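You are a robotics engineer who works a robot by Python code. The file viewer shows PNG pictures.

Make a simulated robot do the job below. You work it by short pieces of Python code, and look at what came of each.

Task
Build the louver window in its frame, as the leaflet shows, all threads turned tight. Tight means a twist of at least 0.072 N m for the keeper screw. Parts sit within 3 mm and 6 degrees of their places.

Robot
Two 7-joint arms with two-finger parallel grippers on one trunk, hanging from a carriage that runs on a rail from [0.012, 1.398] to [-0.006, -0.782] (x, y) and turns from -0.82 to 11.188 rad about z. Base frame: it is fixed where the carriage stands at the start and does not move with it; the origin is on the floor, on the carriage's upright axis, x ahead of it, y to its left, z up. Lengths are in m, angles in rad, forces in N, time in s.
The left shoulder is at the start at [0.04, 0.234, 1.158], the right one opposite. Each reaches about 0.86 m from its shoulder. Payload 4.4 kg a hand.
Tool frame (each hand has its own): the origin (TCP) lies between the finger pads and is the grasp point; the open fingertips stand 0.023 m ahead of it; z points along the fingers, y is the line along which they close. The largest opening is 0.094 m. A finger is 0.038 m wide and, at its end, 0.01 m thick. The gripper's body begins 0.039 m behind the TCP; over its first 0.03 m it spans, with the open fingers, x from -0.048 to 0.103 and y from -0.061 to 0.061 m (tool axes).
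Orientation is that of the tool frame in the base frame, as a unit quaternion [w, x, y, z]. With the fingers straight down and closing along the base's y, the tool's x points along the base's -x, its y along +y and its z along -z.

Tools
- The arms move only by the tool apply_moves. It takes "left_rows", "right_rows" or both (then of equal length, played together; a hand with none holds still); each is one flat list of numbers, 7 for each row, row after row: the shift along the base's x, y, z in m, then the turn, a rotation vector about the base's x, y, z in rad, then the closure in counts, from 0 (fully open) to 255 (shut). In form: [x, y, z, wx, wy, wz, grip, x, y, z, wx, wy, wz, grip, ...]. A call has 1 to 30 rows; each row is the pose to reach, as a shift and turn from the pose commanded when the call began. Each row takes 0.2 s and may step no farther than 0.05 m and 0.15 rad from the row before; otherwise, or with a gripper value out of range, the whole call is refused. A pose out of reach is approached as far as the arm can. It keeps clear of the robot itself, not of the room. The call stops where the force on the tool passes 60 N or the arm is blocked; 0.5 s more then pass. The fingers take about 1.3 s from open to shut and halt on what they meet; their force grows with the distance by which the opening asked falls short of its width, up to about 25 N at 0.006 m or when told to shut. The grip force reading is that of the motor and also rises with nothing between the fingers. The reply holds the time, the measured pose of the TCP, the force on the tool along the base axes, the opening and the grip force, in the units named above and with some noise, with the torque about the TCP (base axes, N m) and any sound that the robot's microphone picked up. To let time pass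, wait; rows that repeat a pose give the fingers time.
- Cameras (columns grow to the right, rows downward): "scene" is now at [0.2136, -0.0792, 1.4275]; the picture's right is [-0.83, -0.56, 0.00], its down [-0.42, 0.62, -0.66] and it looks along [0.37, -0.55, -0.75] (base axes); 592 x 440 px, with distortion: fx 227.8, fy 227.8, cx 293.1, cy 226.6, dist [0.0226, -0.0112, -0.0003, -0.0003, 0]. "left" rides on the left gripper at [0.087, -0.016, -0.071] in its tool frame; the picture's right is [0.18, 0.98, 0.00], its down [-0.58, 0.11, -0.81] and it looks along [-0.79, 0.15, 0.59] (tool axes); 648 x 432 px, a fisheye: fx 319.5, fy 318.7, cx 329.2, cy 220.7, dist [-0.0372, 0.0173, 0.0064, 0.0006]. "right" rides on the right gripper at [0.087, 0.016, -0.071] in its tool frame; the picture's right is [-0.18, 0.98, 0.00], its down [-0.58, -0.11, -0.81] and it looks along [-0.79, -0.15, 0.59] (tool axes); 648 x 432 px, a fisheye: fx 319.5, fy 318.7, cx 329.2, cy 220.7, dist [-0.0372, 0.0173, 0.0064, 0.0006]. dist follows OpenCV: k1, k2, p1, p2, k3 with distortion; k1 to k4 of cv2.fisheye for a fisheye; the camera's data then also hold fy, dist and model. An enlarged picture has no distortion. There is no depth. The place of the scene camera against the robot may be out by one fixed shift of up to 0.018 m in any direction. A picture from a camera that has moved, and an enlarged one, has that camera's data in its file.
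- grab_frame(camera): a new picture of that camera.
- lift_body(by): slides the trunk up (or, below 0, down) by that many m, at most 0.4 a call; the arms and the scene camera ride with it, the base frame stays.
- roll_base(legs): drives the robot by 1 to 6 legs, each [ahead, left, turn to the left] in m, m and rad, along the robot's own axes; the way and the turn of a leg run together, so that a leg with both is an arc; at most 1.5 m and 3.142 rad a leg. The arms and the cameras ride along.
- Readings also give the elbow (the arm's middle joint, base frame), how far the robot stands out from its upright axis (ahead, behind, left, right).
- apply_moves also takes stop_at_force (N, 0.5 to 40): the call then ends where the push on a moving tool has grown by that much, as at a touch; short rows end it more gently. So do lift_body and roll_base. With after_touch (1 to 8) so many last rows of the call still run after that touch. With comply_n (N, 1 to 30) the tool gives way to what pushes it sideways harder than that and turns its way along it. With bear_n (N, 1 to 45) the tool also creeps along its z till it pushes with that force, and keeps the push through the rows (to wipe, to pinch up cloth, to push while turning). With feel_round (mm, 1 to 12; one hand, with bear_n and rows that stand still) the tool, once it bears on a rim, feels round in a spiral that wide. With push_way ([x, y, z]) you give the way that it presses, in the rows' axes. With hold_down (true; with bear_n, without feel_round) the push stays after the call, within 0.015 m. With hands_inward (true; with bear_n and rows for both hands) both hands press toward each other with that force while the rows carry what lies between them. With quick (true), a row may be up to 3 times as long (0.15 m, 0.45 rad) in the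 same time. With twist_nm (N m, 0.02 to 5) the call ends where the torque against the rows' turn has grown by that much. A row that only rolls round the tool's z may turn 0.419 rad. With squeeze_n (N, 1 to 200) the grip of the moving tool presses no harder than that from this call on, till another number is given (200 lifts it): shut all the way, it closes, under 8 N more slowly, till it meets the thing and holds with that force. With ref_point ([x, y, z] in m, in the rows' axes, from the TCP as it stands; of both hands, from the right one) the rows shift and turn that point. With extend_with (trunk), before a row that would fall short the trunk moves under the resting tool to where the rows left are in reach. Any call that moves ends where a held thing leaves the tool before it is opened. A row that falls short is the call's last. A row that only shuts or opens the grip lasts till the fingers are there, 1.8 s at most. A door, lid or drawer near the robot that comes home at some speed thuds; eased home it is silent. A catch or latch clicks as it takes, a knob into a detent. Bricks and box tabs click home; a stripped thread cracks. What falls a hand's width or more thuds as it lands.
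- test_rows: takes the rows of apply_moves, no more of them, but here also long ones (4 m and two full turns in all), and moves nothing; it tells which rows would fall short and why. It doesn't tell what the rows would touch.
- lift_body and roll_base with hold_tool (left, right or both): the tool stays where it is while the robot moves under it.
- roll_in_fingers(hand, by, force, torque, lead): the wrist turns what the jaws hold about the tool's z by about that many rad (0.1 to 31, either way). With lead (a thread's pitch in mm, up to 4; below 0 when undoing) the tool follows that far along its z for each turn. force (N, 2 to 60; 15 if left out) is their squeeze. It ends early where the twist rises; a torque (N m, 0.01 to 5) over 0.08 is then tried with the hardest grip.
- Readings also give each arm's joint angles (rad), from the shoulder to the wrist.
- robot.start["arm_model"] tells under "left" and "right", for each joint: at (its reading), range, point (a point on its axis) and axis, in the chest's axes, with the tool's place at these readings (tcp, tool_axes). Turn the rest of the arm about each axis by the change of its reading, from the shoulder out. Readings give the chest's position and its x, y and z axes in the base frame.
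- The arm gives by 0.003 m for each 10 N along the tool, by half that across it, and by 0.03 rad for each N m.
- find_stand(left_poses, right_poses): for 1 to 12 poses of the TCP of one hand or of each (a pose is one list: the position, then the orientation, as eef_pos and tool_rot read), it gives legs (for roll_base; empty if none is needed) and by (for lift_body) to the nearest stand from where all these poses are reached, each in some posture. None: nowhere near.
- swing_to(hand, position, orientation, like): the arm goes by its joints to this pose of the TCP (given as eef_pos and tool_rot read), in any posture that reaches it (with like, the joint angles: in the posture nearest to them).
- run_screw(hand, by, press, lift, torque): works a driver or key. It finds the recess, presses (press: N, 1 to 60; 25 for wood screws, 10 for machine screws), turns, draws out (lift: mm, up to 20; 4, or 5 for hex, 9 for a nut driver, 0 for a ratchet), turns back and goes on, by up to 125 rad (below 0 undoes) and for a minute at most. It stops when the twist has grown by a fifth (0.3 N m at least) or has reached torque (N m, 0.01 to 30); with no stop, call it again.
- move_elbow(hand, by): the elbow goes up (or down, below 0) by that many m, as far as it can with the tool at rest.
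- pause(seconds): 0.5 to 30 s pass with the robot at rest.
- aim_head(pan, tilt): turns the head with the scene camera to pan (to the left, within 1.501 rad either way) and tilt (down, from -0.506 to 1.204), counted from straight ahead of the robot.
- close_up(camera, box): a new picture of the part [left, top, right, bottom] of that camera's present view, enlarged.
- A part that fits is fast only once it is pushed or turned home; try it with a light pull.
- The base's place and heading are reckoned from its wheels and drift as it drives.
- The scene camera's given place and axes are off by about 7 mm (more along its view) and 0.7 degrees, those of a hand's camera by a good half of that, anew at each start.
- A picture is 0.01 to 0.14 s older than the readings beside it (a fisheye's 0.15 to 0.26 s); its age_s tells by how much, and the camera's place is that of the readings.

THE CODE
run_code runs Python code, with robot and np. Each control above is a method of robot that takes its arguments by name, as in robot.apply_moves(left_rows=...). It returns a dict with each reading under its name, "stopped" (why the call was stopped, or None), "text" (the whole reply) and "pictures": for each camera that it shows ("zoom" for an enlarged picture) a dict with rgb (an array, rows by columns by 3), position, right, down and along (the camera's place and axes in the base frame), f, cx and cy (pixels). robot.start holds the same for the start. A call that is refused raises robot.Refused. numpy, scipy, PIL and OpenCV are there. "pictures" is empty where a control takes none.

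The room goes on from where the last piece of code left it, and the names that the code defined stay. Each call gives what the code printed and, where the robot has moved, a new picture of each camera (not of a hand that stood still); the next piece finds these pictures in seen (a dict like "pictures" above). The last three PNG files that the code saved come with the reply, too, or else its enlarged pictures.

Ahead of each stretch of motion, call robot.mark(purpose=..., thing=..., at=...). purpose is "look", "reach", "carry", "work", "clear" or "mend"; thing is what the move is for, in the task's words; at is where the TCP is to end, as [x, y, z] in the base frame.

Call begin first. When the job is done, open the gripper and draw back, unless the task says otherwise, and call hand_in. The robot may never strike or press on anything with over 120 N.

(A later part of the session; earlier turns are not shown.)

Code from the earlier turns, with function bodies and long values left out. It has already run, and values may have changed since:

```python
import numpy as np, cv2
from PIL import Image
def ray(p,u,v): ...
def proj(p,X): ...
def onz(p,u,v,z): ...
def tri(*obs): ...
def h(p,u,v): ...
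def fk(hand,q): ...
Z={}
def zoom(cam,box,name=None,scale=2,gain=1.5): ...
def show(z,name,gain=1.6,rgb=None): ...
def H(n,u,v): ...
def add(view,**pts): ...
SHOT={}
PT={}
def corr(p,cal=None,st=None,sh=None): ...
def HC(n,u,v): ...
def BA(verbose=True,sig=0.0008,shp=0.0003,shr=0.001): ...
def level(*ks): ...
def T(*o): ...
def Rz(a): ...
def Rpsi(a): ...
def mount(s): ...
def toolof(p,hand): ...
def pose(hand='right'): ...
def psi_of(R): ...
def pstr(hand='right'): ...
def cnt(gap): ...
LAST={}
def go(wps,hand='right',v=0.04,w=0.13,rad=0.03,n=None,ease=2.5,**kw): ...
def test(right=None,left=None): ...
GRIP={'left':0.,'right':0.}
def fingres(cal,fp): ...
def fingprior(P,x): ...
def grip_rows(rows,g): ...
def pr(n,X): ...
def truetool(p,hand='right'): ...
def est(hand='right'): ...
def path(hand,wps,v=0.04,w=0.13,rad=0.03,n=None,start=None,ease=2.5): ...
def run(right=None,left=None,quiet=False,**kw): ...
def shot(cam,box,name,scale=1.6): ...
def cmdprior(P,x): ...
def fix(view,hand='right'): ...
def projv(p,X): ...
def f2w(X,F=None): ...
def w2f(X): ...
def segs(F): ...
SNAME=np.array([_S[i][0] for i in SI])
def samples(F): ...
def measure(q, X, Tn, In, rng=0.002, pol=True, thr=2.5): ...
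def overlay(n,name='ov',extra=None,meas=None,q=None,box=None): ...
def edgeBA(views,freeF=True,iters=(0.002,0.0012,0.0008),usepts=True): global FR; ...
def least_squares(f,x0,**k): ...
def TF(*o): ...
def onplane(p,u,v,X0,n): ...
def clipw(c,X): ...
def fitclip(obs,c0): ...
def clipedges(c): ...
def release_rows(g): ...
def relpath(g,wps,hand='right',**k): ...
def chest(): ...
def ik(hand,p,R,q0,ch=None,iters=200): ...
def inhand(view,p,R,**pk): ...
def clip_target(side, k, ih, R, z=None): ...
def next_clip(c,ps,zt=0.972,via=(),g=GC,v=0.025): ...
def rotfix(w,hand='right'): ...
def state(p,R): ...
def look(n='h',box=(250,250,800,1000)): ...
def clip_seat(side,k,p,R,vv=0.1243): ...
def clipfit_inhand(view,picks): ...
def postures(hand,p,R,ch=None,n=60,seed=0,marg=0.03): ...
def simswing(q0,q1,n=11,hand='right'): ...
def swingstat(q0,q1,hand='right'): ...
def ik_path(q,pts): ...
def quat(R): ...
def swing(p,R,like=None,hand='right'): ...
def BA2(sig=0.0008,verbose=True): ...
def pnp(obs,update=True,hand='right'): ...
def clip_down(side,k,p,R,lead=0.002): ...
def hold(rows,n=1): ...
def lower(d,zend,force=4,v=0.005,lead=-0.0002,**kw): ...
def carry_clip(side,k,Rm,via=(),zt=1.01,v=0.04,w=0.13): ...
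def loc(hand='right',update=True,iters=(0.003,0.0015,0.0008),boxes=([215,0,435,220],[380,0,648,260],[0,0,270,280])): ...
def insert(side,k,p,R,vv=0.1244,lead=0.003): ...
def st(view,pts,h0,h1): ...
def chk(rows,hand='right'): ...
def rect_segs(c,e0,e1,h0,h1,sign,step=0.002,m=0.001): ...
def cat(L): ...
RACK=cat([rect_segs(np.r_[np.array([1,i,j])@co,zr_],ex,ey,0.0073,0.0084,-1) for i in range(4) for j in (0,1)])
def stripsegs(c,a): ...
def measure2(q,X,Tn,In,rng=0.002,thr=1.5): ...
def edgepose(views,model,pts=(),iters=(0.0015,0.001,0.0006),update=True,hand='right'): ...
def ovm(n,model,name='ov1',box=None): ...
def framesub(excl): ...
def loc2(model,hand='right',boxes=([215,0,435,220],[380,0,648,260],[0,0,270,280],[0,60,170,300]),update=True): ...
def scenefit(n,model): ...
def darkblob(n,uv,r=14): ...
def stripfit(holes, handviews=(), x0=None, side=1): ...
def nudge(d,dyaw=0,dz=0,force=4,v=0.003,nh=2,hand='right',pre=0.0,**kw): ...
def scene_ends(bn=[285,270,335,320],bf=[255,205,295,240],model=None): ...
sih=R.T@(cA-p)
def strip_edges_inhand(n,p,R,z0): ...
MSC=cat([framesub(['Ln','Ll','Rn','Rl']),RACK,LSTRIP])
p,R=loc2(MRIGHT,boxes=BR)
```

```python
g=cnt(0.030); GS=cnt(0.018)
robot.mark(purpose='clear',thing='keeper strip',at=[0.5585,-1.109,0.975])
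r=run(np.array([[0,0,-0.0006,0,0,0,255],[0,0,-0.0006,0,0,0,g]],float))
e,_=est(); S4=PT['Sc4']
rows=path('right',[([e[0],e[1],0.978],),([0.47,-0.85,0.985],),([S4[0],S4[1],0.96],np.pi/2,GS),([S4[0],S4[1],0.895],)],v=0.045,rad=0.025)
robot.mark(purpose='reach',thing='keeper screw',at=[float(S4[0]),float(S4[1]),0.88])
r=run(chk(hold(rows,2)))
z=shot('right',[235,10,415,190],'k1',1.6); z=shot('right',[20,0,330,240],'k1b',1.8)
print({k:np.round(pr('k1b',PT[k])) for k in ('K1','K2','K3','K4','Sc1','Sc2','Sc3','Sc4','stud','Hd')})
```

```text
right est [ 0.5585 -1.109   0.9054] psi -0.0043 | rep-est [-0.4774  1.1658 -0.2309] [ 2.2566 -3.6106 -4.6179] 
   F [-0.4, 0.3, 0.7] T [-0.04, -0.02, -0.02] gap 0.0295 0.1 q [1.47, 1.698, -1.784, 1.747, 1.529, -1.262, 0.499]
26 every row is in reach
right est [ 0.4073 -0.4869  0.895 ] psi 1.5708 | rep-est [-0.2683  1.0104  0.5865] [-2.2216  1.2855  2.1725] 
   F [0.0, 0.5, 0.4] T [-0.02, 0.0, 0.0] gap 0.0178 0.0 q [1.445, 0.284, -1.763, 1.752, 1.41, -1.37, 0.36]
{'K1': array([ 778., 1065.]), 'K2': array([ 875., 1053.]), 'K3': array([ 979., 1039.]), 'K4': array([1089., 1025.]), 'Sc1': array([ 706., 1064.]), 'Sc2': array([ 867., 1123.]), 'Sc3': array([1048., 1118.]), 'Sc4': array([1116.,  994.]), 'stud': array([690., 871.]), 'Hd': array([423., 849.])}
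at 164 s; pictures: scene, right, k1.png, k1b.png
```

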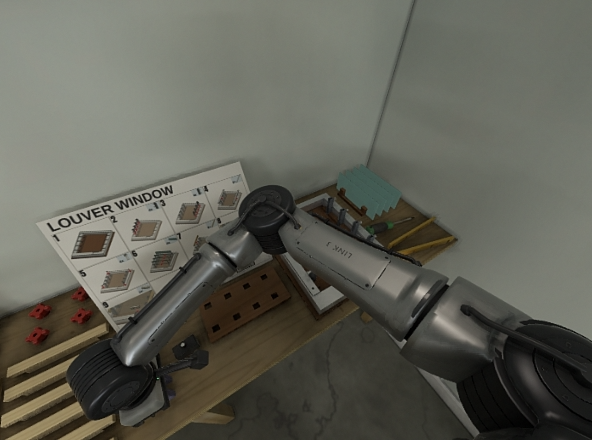

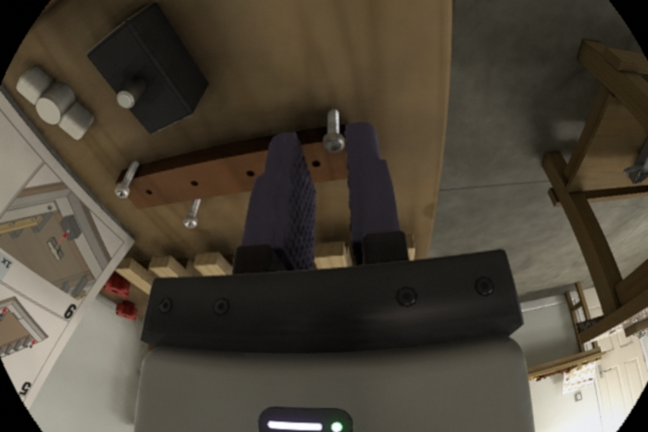

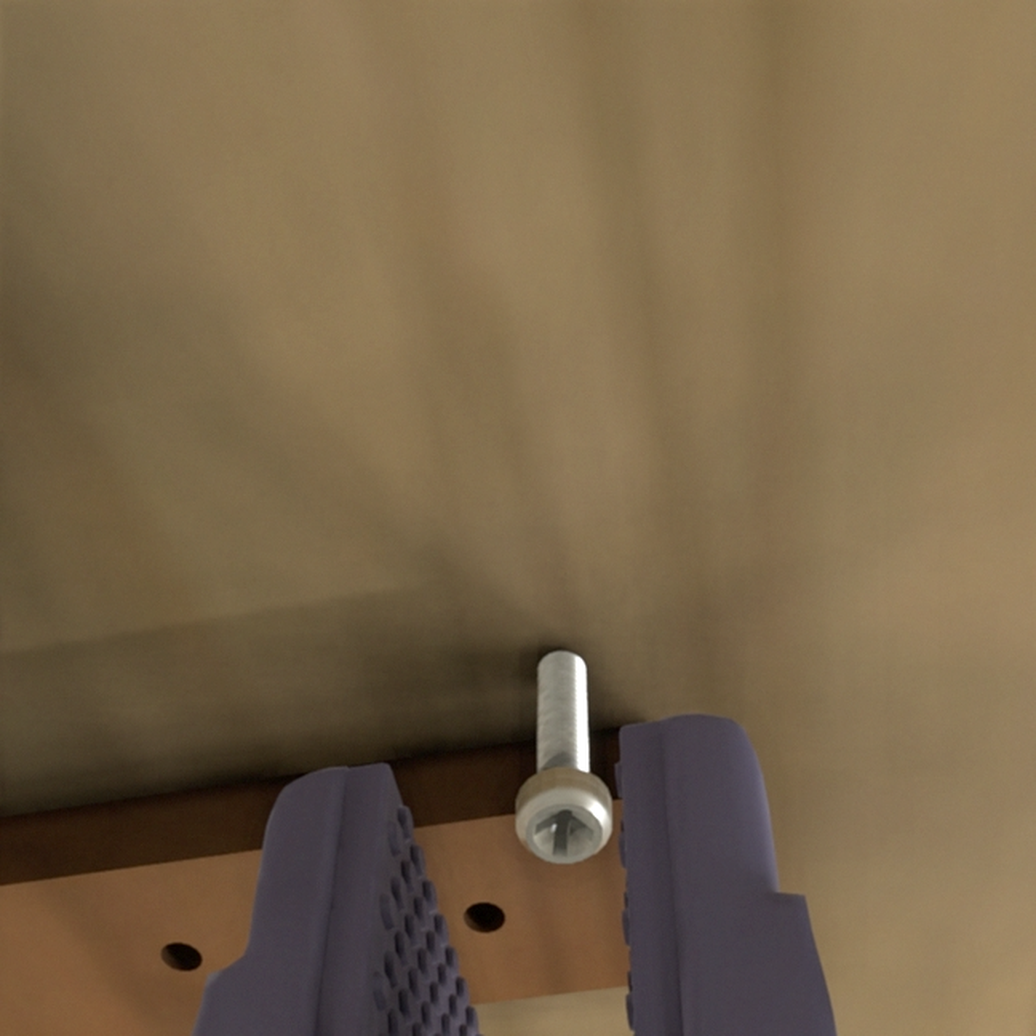

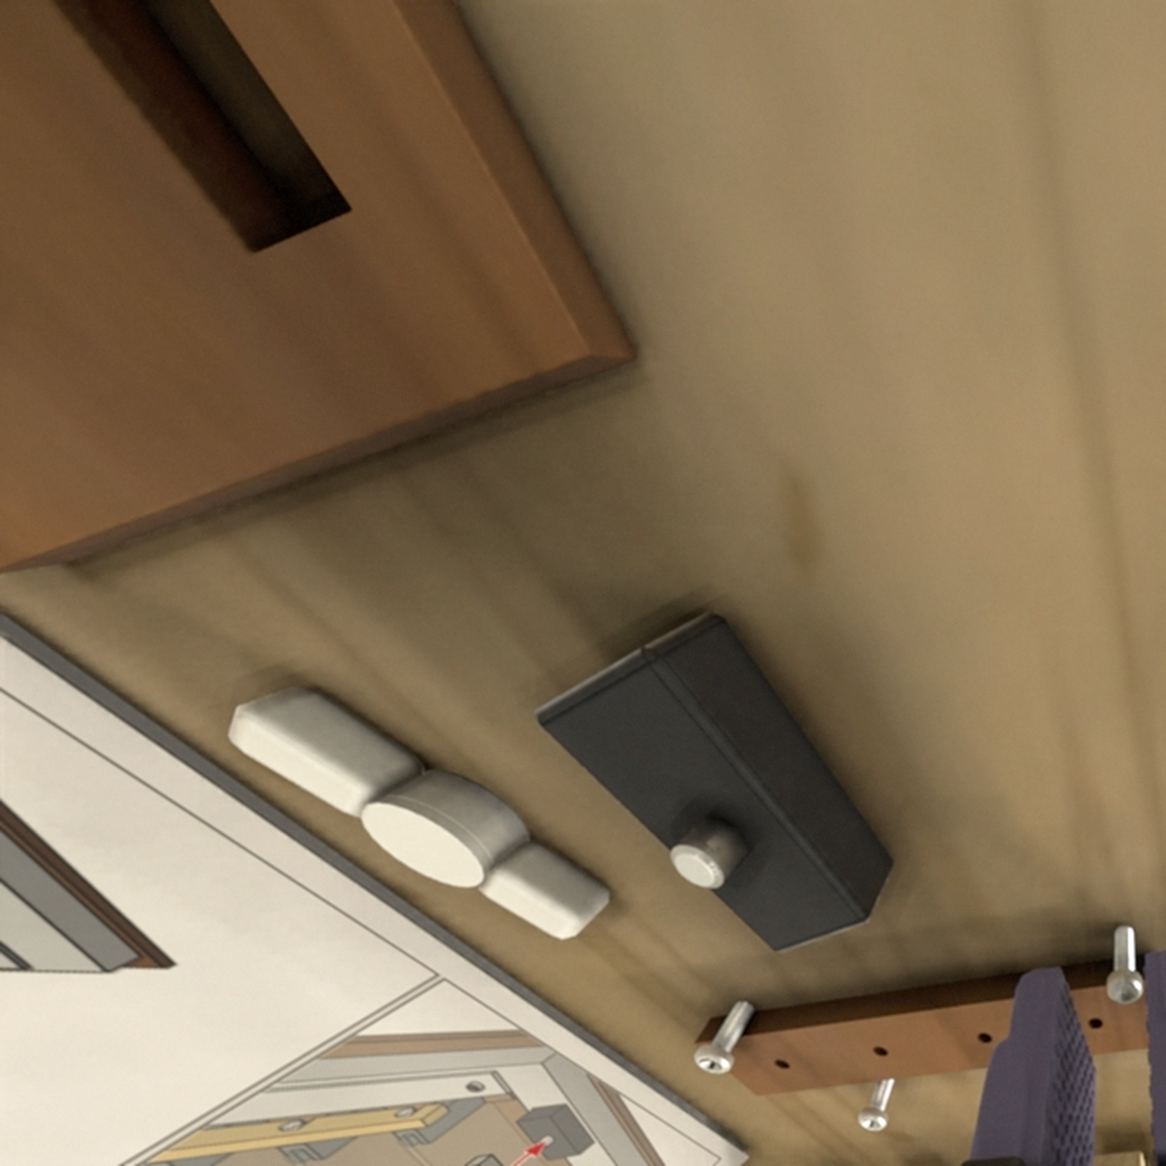

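View /tmp/k1.png

```text
The path /tmp/k1.png does not exist. Please provide a valid path.
```

```python
import inspect
import os; print(os.getcwd())
show(Z['k1'],'k1'); show(Z['k1b'],'k1b')
```

```text
/workdir/runs/start0
at 164 s; pictures: k1.png, k1b.png
```

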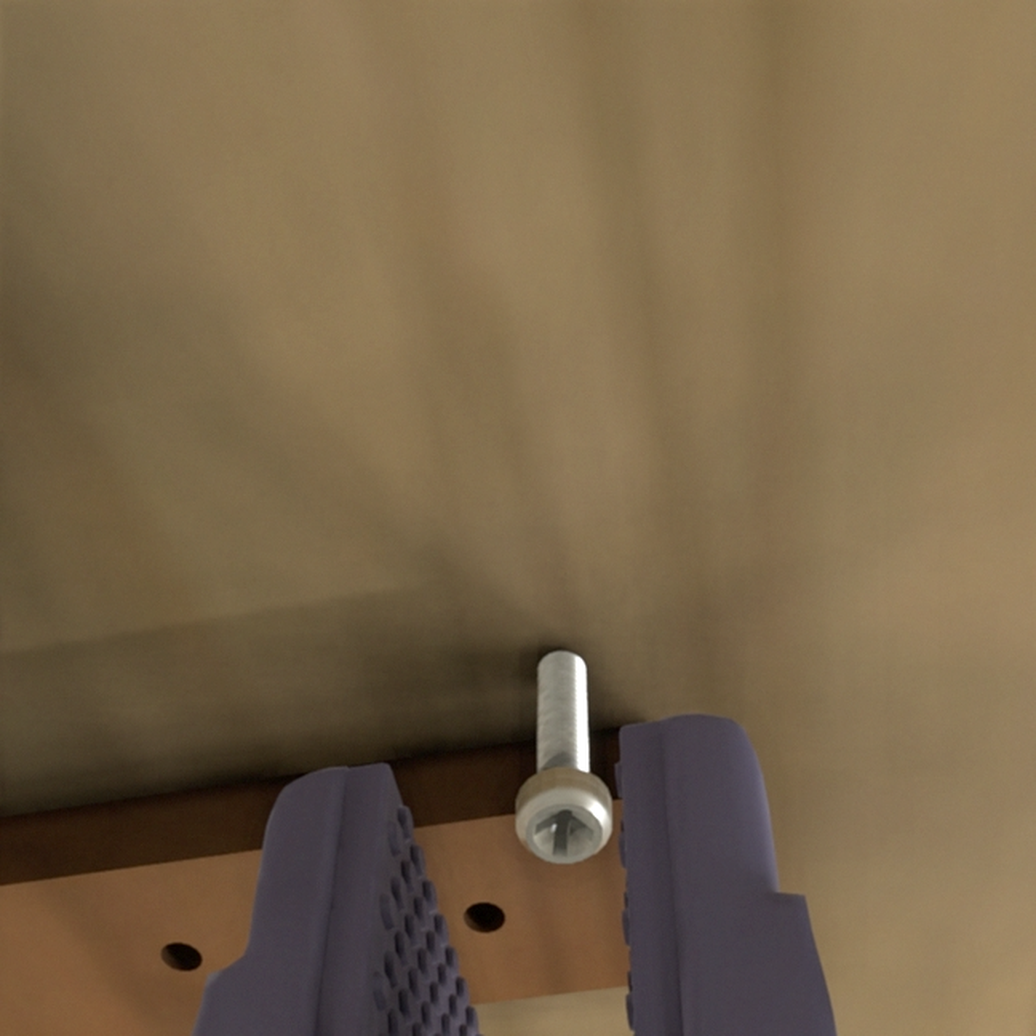

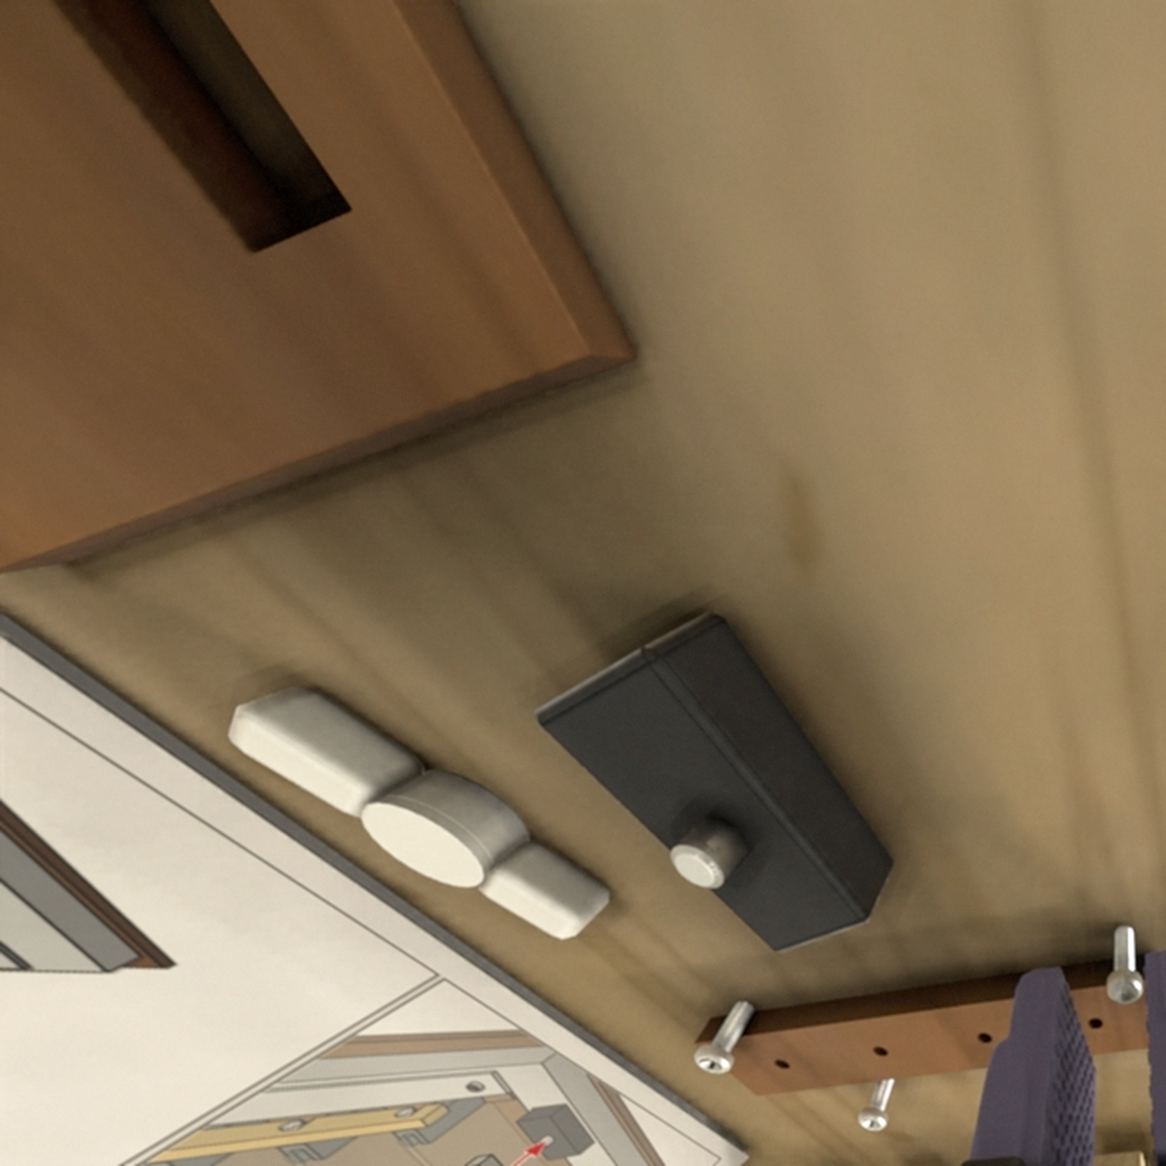

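```python
print(Z['k1']['shot'],Z['k1b']['shot'])
p,R=pnp([('k1','Sc4',563,832),('k1','K4',484,917),('k1','K3',181,956),('k1b','K1',782,1064),('k1b','K2',880,1051),('k1b','K3',985,1038),('k1b','K4',1095,1023),('k1b','Sc1',712,1063),('k1b','Sc2',872,1122),('k1b','stud',695,866),('k1b','Hd',424,845),('k1b','gN1nl',352,209),('k1b','gN1fl',255,252)])
o=inhand('k1',p,R,head=((563,832),0.8637),tip=((561,652),0.8395))
print(est())
im=Image.new('RGB',(8,8)); im.save('s.png')
```

```text
right_0.3913_-0.5728_0.9668_-0.9832_0.1826 right_0.3913_-0.5728_0.9668_-0.9832_0.1826
res [0.8 0.2 0.4 0.3 1.1 0.4 1.2 0.9 0.6 1.9 1.9 0.7 0.9]
true [ 0.4092 -0.4855  0.8955] psi 1.5739 [-0.0016 -0.003 ] -est [1.9337 1.4447 0.5037] -rep [ 2.2021  0.4344 -0.0828]
head [ 0.4072 -0.4865  0.8637] [ 0.9454  1.9518 31.8098]
tip [ 0.4067 -0.4892  0.8395] [ 3.5828  2.3999 56.0187]
(array([ 0.4092, -0.4855,  0.8955]), array([[-0., -1.,  0.],
       [-1.,  0., -0.],
       [ 0.,  0., -1.]]))
at 164 s; pictures: s.png
```

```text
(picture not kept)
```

```python
robot.mark(purpose='reach',thing='keeper screw',at=[0.4071,-0.4866,0.8812])
e,_=est(); d=np.array([0.4071,-0.4866,0.8812])-e; g=GRIP['right']
rows=np.array([[d[0],d[1],-0.003,0,0,-0.003,g],[d[0],d[1],-0.009,0,0,-0.003,g],[d[0],d[1],d[2],0,0,-0.003,g]])
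run(hold(rows,2))
shot('right',[235,10,415,190],'k2')
for k in ['Sc4','K4','K3']: print(k,pr('k2',PT[k]))
```

```text
right est [ 0.4071 -0.4866  0.8812] psi 1.5678 | rep-est [-2.9012 -0.4383  0.086 ] [-1.0527  1.408   5.3136] 
   F [-0.1, 0.1, 0.4] T [0.0, -0.02, -0.01] gap 0.0178 0.0 q [1.422, 0.279, -1.777, 1.745, 1.384, -1.356, 0.363]
Sc4 [510.3785 958.6981]
K4 [ 438.6459 1025.1265]
K3 [ 124.652  1062.4471]
at 165 s; pictures: scene, right, k2.png
```

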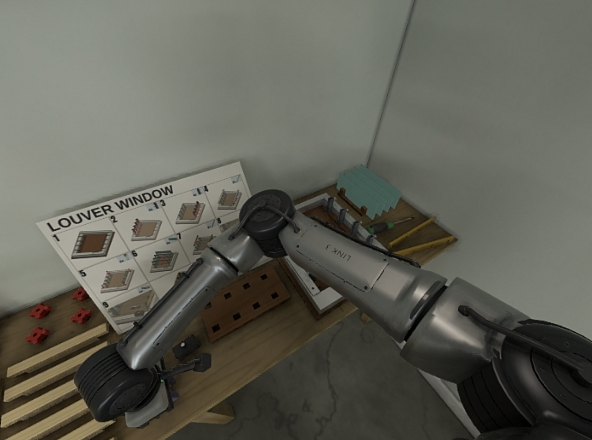

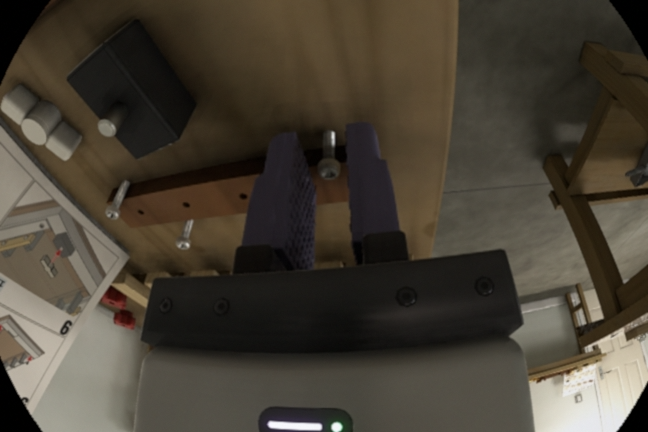

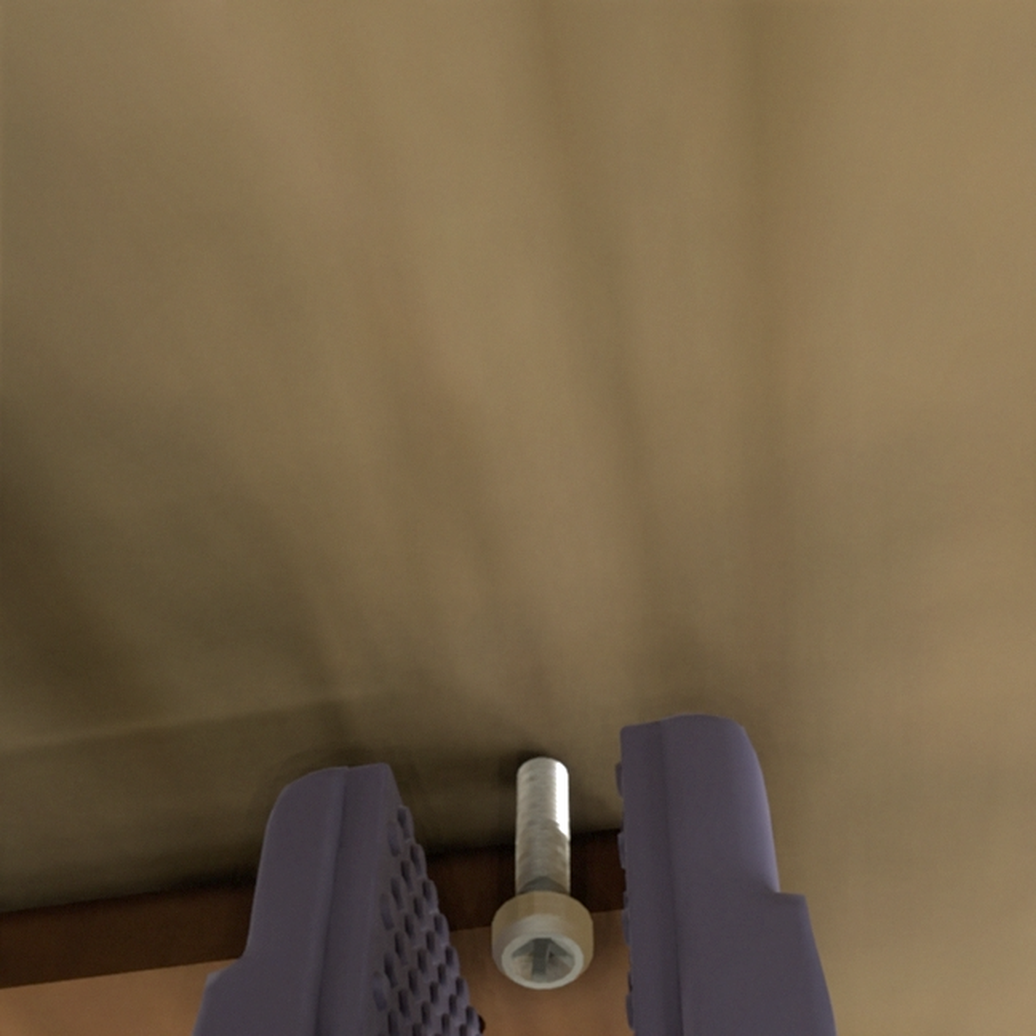

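```python
def tray(view,u,v,hand='right'):
    q,uu,vv=HC(view,u,v); p,R=truetool(Z[view],hand); o,d=ray(q,uu,vv); return R.T@(o-p),R.T@d
def ton(view,u,v,ax,val,hand='right'):
    o,d=tray(view,u,v,hand); return o+d*(val-o[ax])/d[ax]
print('head',ton('k2',543,959,2,0.0175)*1000,'tip',ton('k2',543,759,2,0.0417)*1000)
print('fingertip corners',ton('k2',388,764,2,0.0245)*1000,ton('k2',622,728,2,0.0245)*1000)
im.save('s.png')
```

```text
head [-0.8484 -0.2927 17.5   ] tip [ 1.872   0.2097 41.7   ]
fingertip corners [ 17.0913 -10.0017  24.5   ] [17.0124  9.6269 24.5   ]
at 165 s; pictures: s.png
```

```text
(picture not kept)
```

```python
robot.mark(purpose='reach',thing='keeper screw',at=[0.4071,-0.4866,0.8812])
r=run(np.array([[0,0,0,0,0,0,255]]))
shot('right',[235,10,415,190],'k3')
print(r['right_finger_gap'])
assert 0.005<r['right_finger_gap']<0.012
HL=f2w(np.array([-0.128,0.1226,0.8835])); print(HL)
robot.mark(purpose='carry',thing='keeper screw',at=[float(HL[0]),float(HL[1]),0.9175])
e,_=est()
rows=path('right',[(e+[0,0,0.06],np.pi/2,255),([HL[0],HL[1]+0.03,0.945],np.pi/2,255),([HL[0],HL[1],0.935],np.pi/2,255)],v=0.04,rad=0.03)
chk(rows); run(hold(rows,2))
shot('right',[235,10,415,190],'k4')
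```

```text
right est [ 0.4071 -0.4866  0.8812] psi 1.5678 | rep-est [-2.3821 -0.0172  1.1298] [-1.3374  3.3056 -4.5119] 
   F [0.8, 0.4, 0.3] T [0.03, 0.0, -0.01] gap 0.0077 24.9 q [1.421, 0.279, -1.775, 1.745, 1.384, -1.356, 0.37]
0.0077
[ 0.4309 -0.8627  0.8835]
14 every row is in reach
right est [ 0.4309 -0.8627  0.935 ] psi 1.5708 | rep-est [-0.367  -0.5431 -0.5525] [-0.0999  2.7575  0.3378] 
   F [0.4, 0.3, 0.1] T [0.01, -0.02, 0.01] gap 0.0076 24.9 q [1.497, 1.422, -1.805, 2.407, 1.335, -1.375, -0.129]
at 169 s; pictures: scene, right, k3.png, k4.png
```

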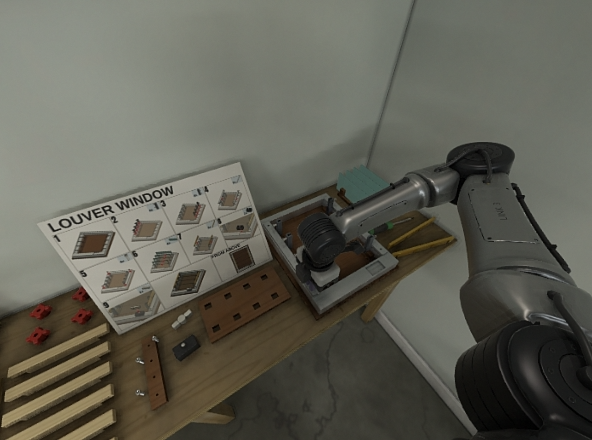

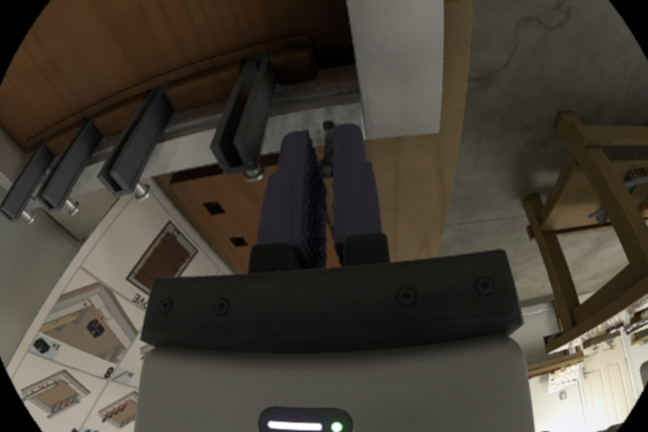

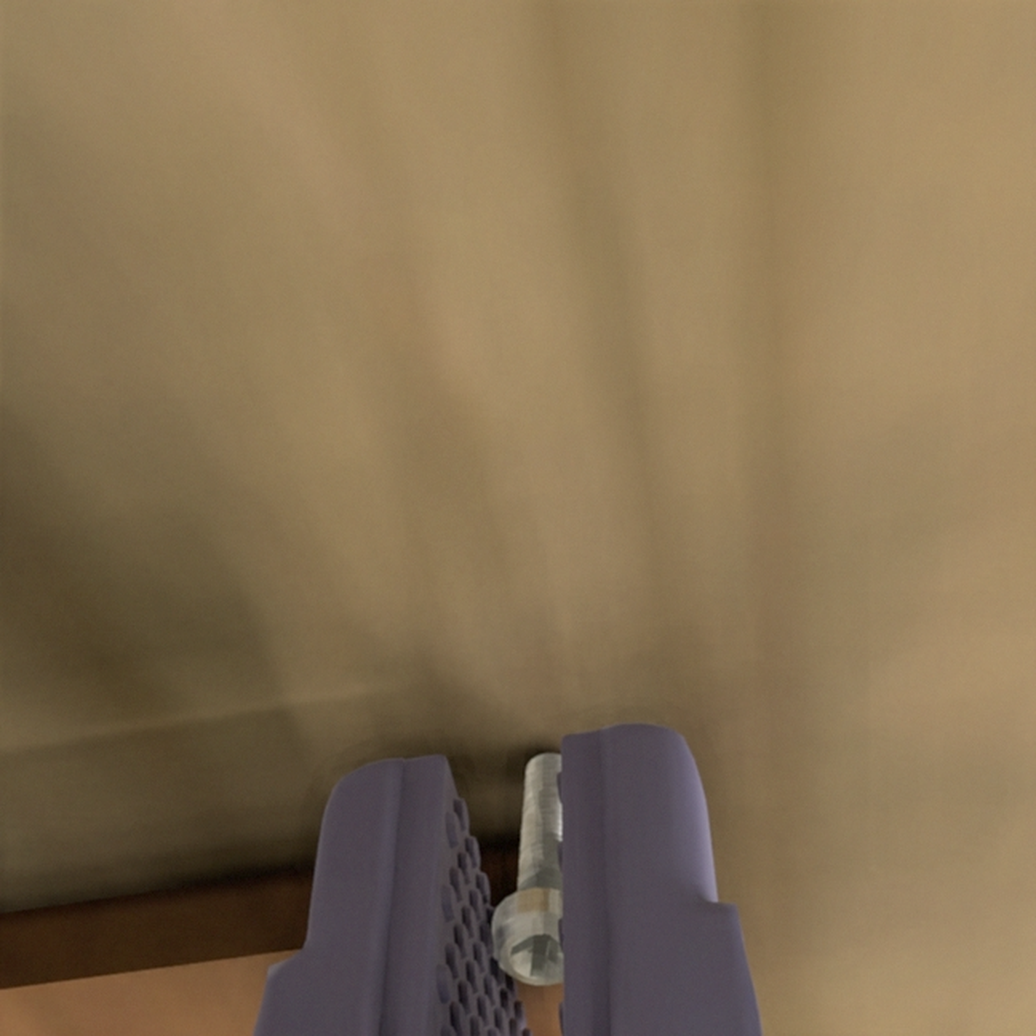

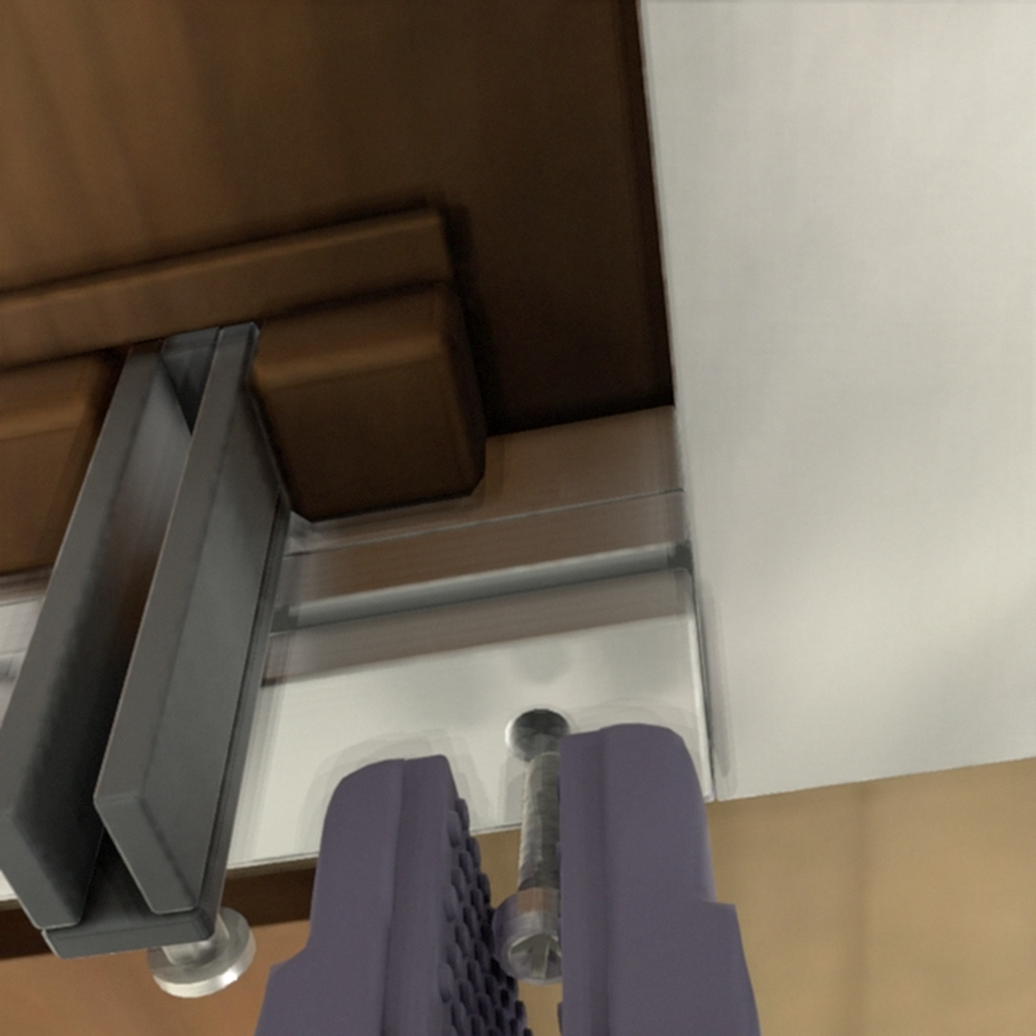

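```python
print(sorted(set(SNAME)))
MF=cat([framesub(['Ln','Ll','Rn','Rl']),RACK])
p,R=loc2(MF)
SHOT[Z['k4']['shot']]=SHOT[Z[LAST['names'][0]]['shot']].copy()
hole=onz(*HC('k4',538,735.5),0.8835); print('hole',hole,w2f(hole)*1000)
tip=ton('k4',550,752,2,0.0417); print('tip near edge',tip*1000,'head',ton('k4',543,956,2,0.0175)*1000)
ovm(LAST['names'][0],MF,'ov1'); ovm(LAST['names'][1],MF,'ov2'); ovm(LAST['names'][2],MF,'ov3')
```

```text
[np.str_('Lledge'), np.str_('Llip'), np.str_('Lnotch'), np.str_('Lout'), np.str_('Rledge'), np.str_('Rlip'), np.str_('Rnotch'), np.str_('Rout'), np.str_('headi'), np.str_('heado'), np.str_('pock'), np.str_('silli'), np.str_('sillo')]
L45 n [56, 64, 132, 149] med 0.3347864740272826 true [ 0.4301 -0.8644  0.9351] psi 1.5720 [-0.0025 -0.0002] -est [-0.8548 -1.7243  0.0708] -rep [-0.5 -1.2  0.6]
hole [ 0.4312 -0.8617  0.8835] [-127.7974  123.5959  883.5   ]
tip near edge [ 2.5618  1.0333 41.7   ] head [-0.4752 -0.2216 17.5   ]
at 169 s; pictures: ov1.png, ov2.png, ov3.png
```

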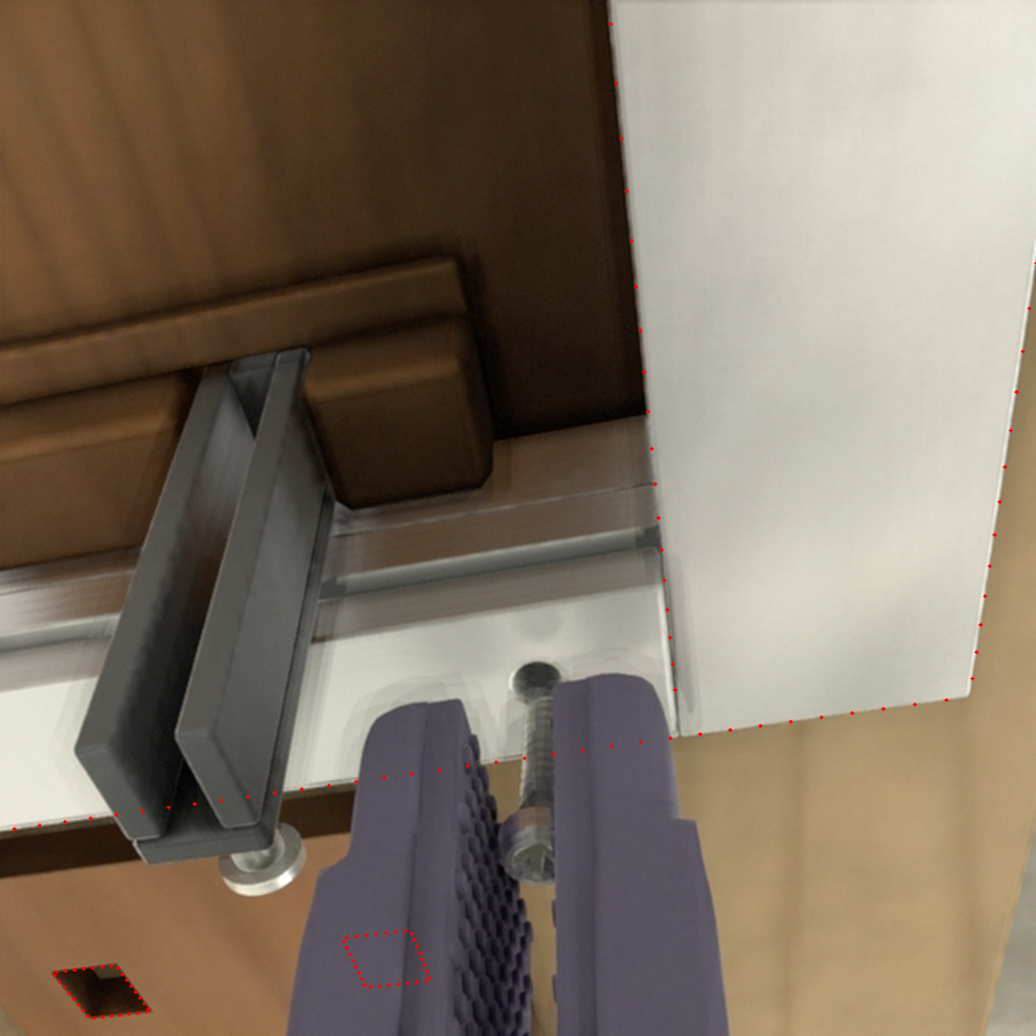

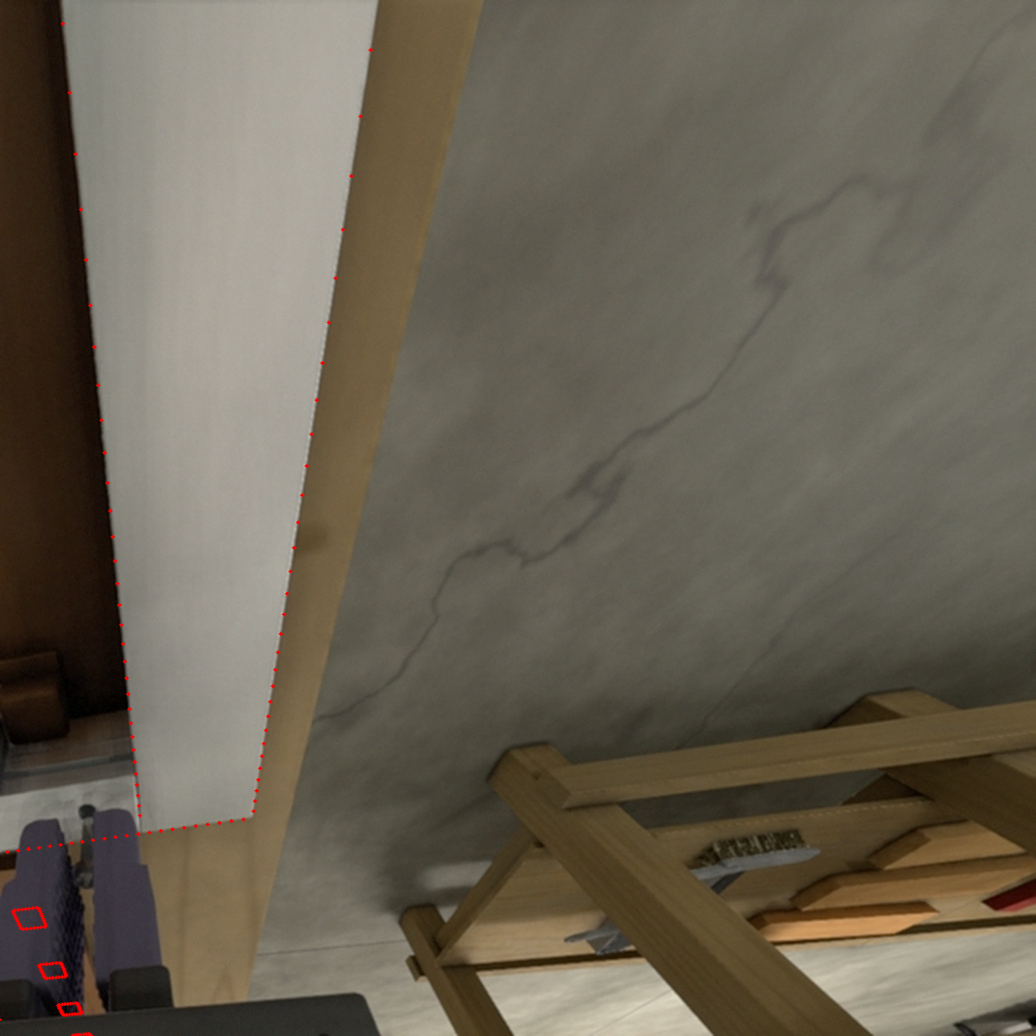

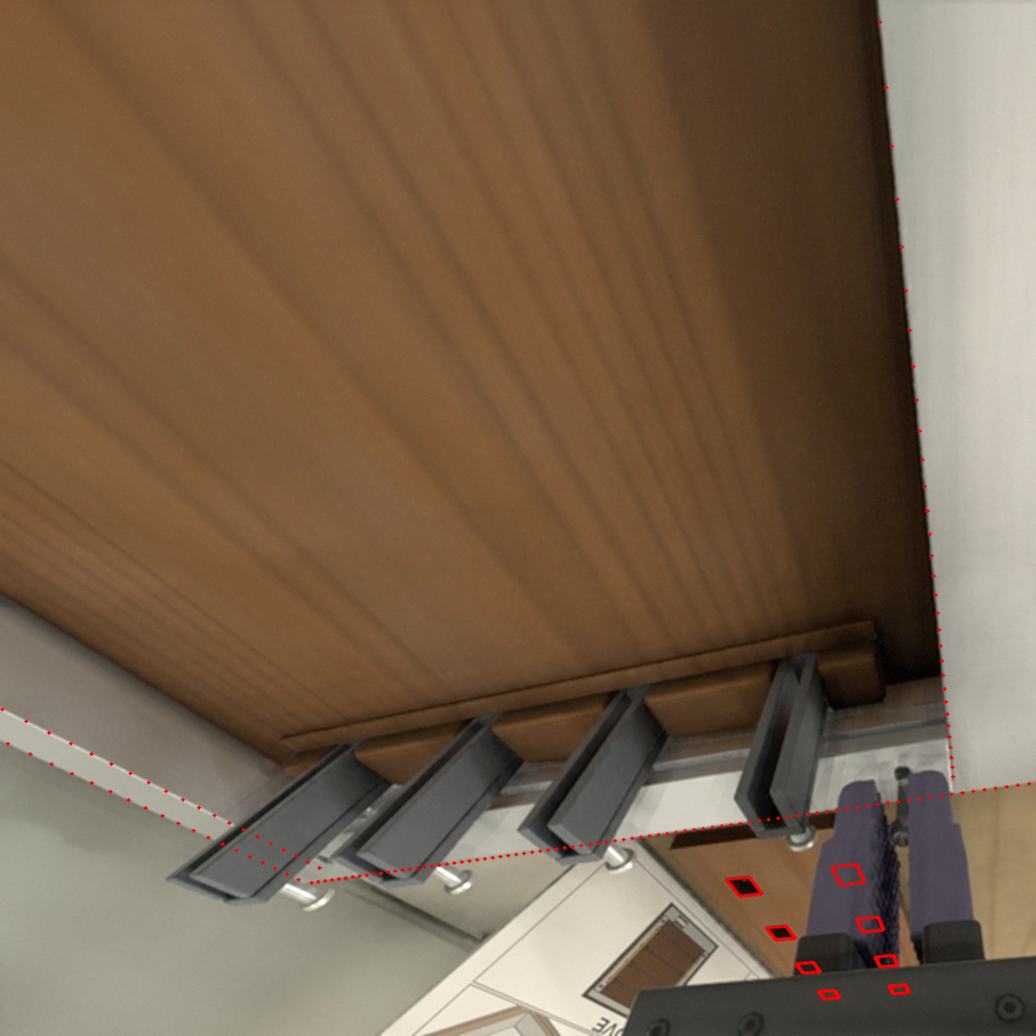

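```python
robot.mark(purpose='carry',thing='keeper screw',at=[0.4322,-0.8620,0.9175])
def step(d,force=None,v=0.004,nh=2,w=(0,0,0),hand='right',**kw):
    d=np.array(d,float); g=GRIP[hand]; n=max(1,int(np.ceil(abs(d[2])/v)))
    rows=np.array([np.r_[d[:2],d[2]*(i+1)/n,w,g] for i in range(n)])
    if force: kw['stop_at_force']=force
    return run(**{hand:hold(rows,nh)},**kw)
step([0.0021,0.0024,-0.0072])
shot('right',[290,90,370,170],'k5',scale=1.6)
p,R=loc2(MF); SHOT[Z['k5']['shot']]=SHOT[Z[LAST['names'][0]]['shot']].copy()
for v_ in (0.1226,0.1236): print(pr('k5',f2w(np.array([-0.1279,v_,0.8835]))))
```

```text
right est [ 0.4322 -0.862   0.9279] psi 1.5708 | rep-est [-0.0851  0.2393 -1.5126] [-1.2469  2.114   2.8507] 
   F [0.6, 0.0, 0.0] T [0.01, -0.04, -0.01] gap 0.0076 24.6 q [1.482, 1.407, -1.812, 2.391, 1.318, -1.36, -0.124]
L46 n [43, 60, 131, 138] med 0.4386300877257855 true [ 0.4336 -0.8625  0.928 ] psi 1.5720 [-0.003  -0.0009] -est [ 1.4295 -0.5568  0.0867] -rep [ 1.5 -0.8  1.6]
[572.7384 534.2542]
[576.8518 555.2777]
at 170 s; pictures: scene, right, k5.png
```

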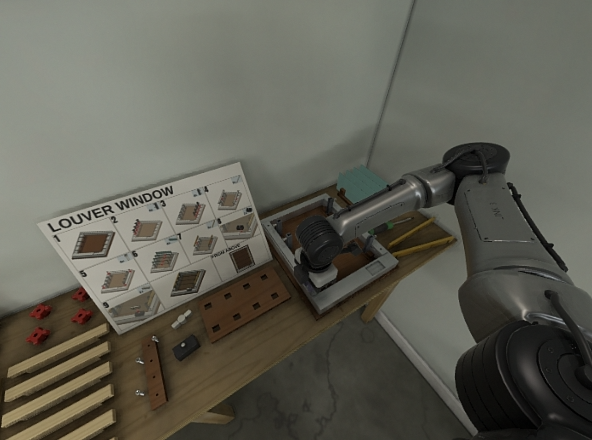

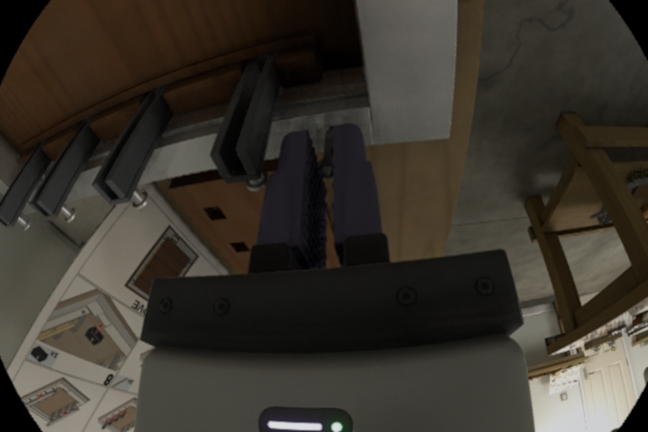

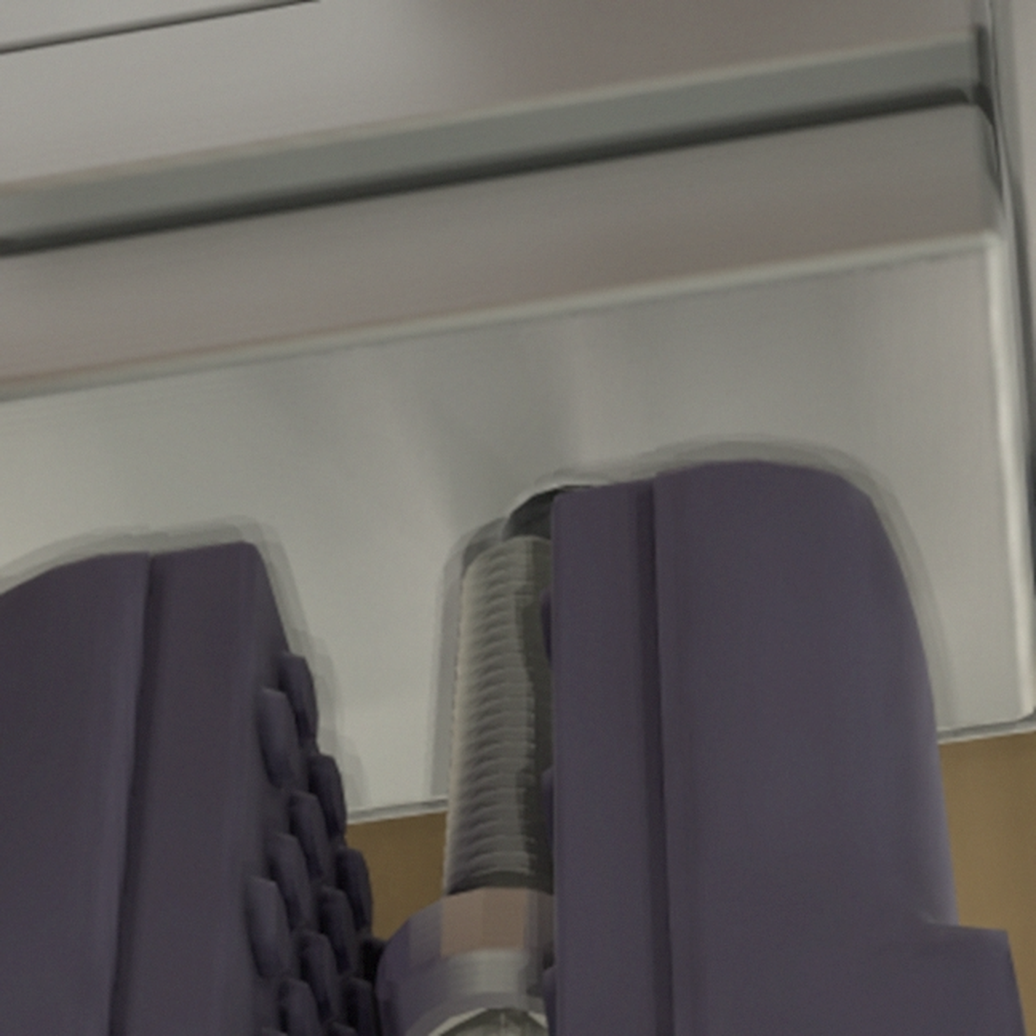

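```python
zt=p[2]-0.8835
for uv in [(502,537),(508,517),(530,497),(556,489),(590,486)]: print(uv,ton('k5',*uv,2,zt)*1000)
for uv in [(463,580),(470,560),(490,543),(520,537),(548,540)]: print(uv,ton('k5',*uv,2,0.0417)*1000)
def circ(P,r):
    P=np.array(P)[:,:2]; s=least_squares(lambda c:np.linalg.norm(P-c,axis=1)-r,P.mean(0)+[-r/2,r/2]); return s.x,np.round(s.fun*1000,2)
for r_ in (0.003,0.00325): print('hole',circ([ton('k5',*uv,2,zt) for uv in [(502,537),(508,517),(530,497),(556,489),(590,486)]],r_))
for r_ in (0.0022,0.0025): print('tip',circ([ton('k5',*uv,2,0.0417) for uv in [(463,580),(470,560),(490,543),(520,537),(548,540)]],r_))
# hole diameter from k4
print([ton('k4',*uv,2,0.0516)*1000 for uv in [(506,737),(570,728),(538,709)]])
print([ton('k2',*uv,2,0.040)*1000 for uv in [(517,785),(569,780)]])
a=np.array(Image.open('k5.png')); Image.fromarray(a[440:640,430:630]).resize((1000,1000),Image.LANCZOS).save('c.png')
```

```text
(502, 537) [ 0.4628 -0.2458 44.4575]
(508, 517) [ 1.3324  0.1538 44.4575]
(530, 497) [ 2.0796  1.1456 44.4575]
(556, 489) [ 2.2549  2.1793 44.4575]
(590, 486) [ 2.1494  3.4671 44.4575]
(463, 580) [ 0.908  -1.6608 41.7   ]
(470, 560) [ 1.7689 -1.2193 41.7   ]
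(490, 543) [ 2.3952 -0.33   41.7   ]
(520, 537) [ 2.4547  0.8259 41.7   ]
(548, 540) [ 2.1245  1.8315 41.7   ]
hole (array([-0.0007,  0.0025]), array([-0.07,  0.06,  0.05, -0.06, -0.  ]))
hole (array([-0.0009,  0.0026]), array([-0.1 ,  0.07,  0.08, -0.04, -0.04]))
tip (array([0.0003, 0.0005]), array([ 0.01,  0.01,  0.01, -0.05,  0.05]))
tip (array([-0.    ,  0.0006]), array([-0.07,  0.03,  0.07, -0.03, -0.03]))
[array([-2.3106, -4.5293, 51.6   ]), array([-2.4488,  2.2349, 51.6   ]), array([ 0.4593, -0.5876, 51.6   ])]
[array([ 0.6051, -2.6225, 40.    ]), array([ 0.2542,  2.4855, 40.    ])]
at 170 s; pictures: c.png
```

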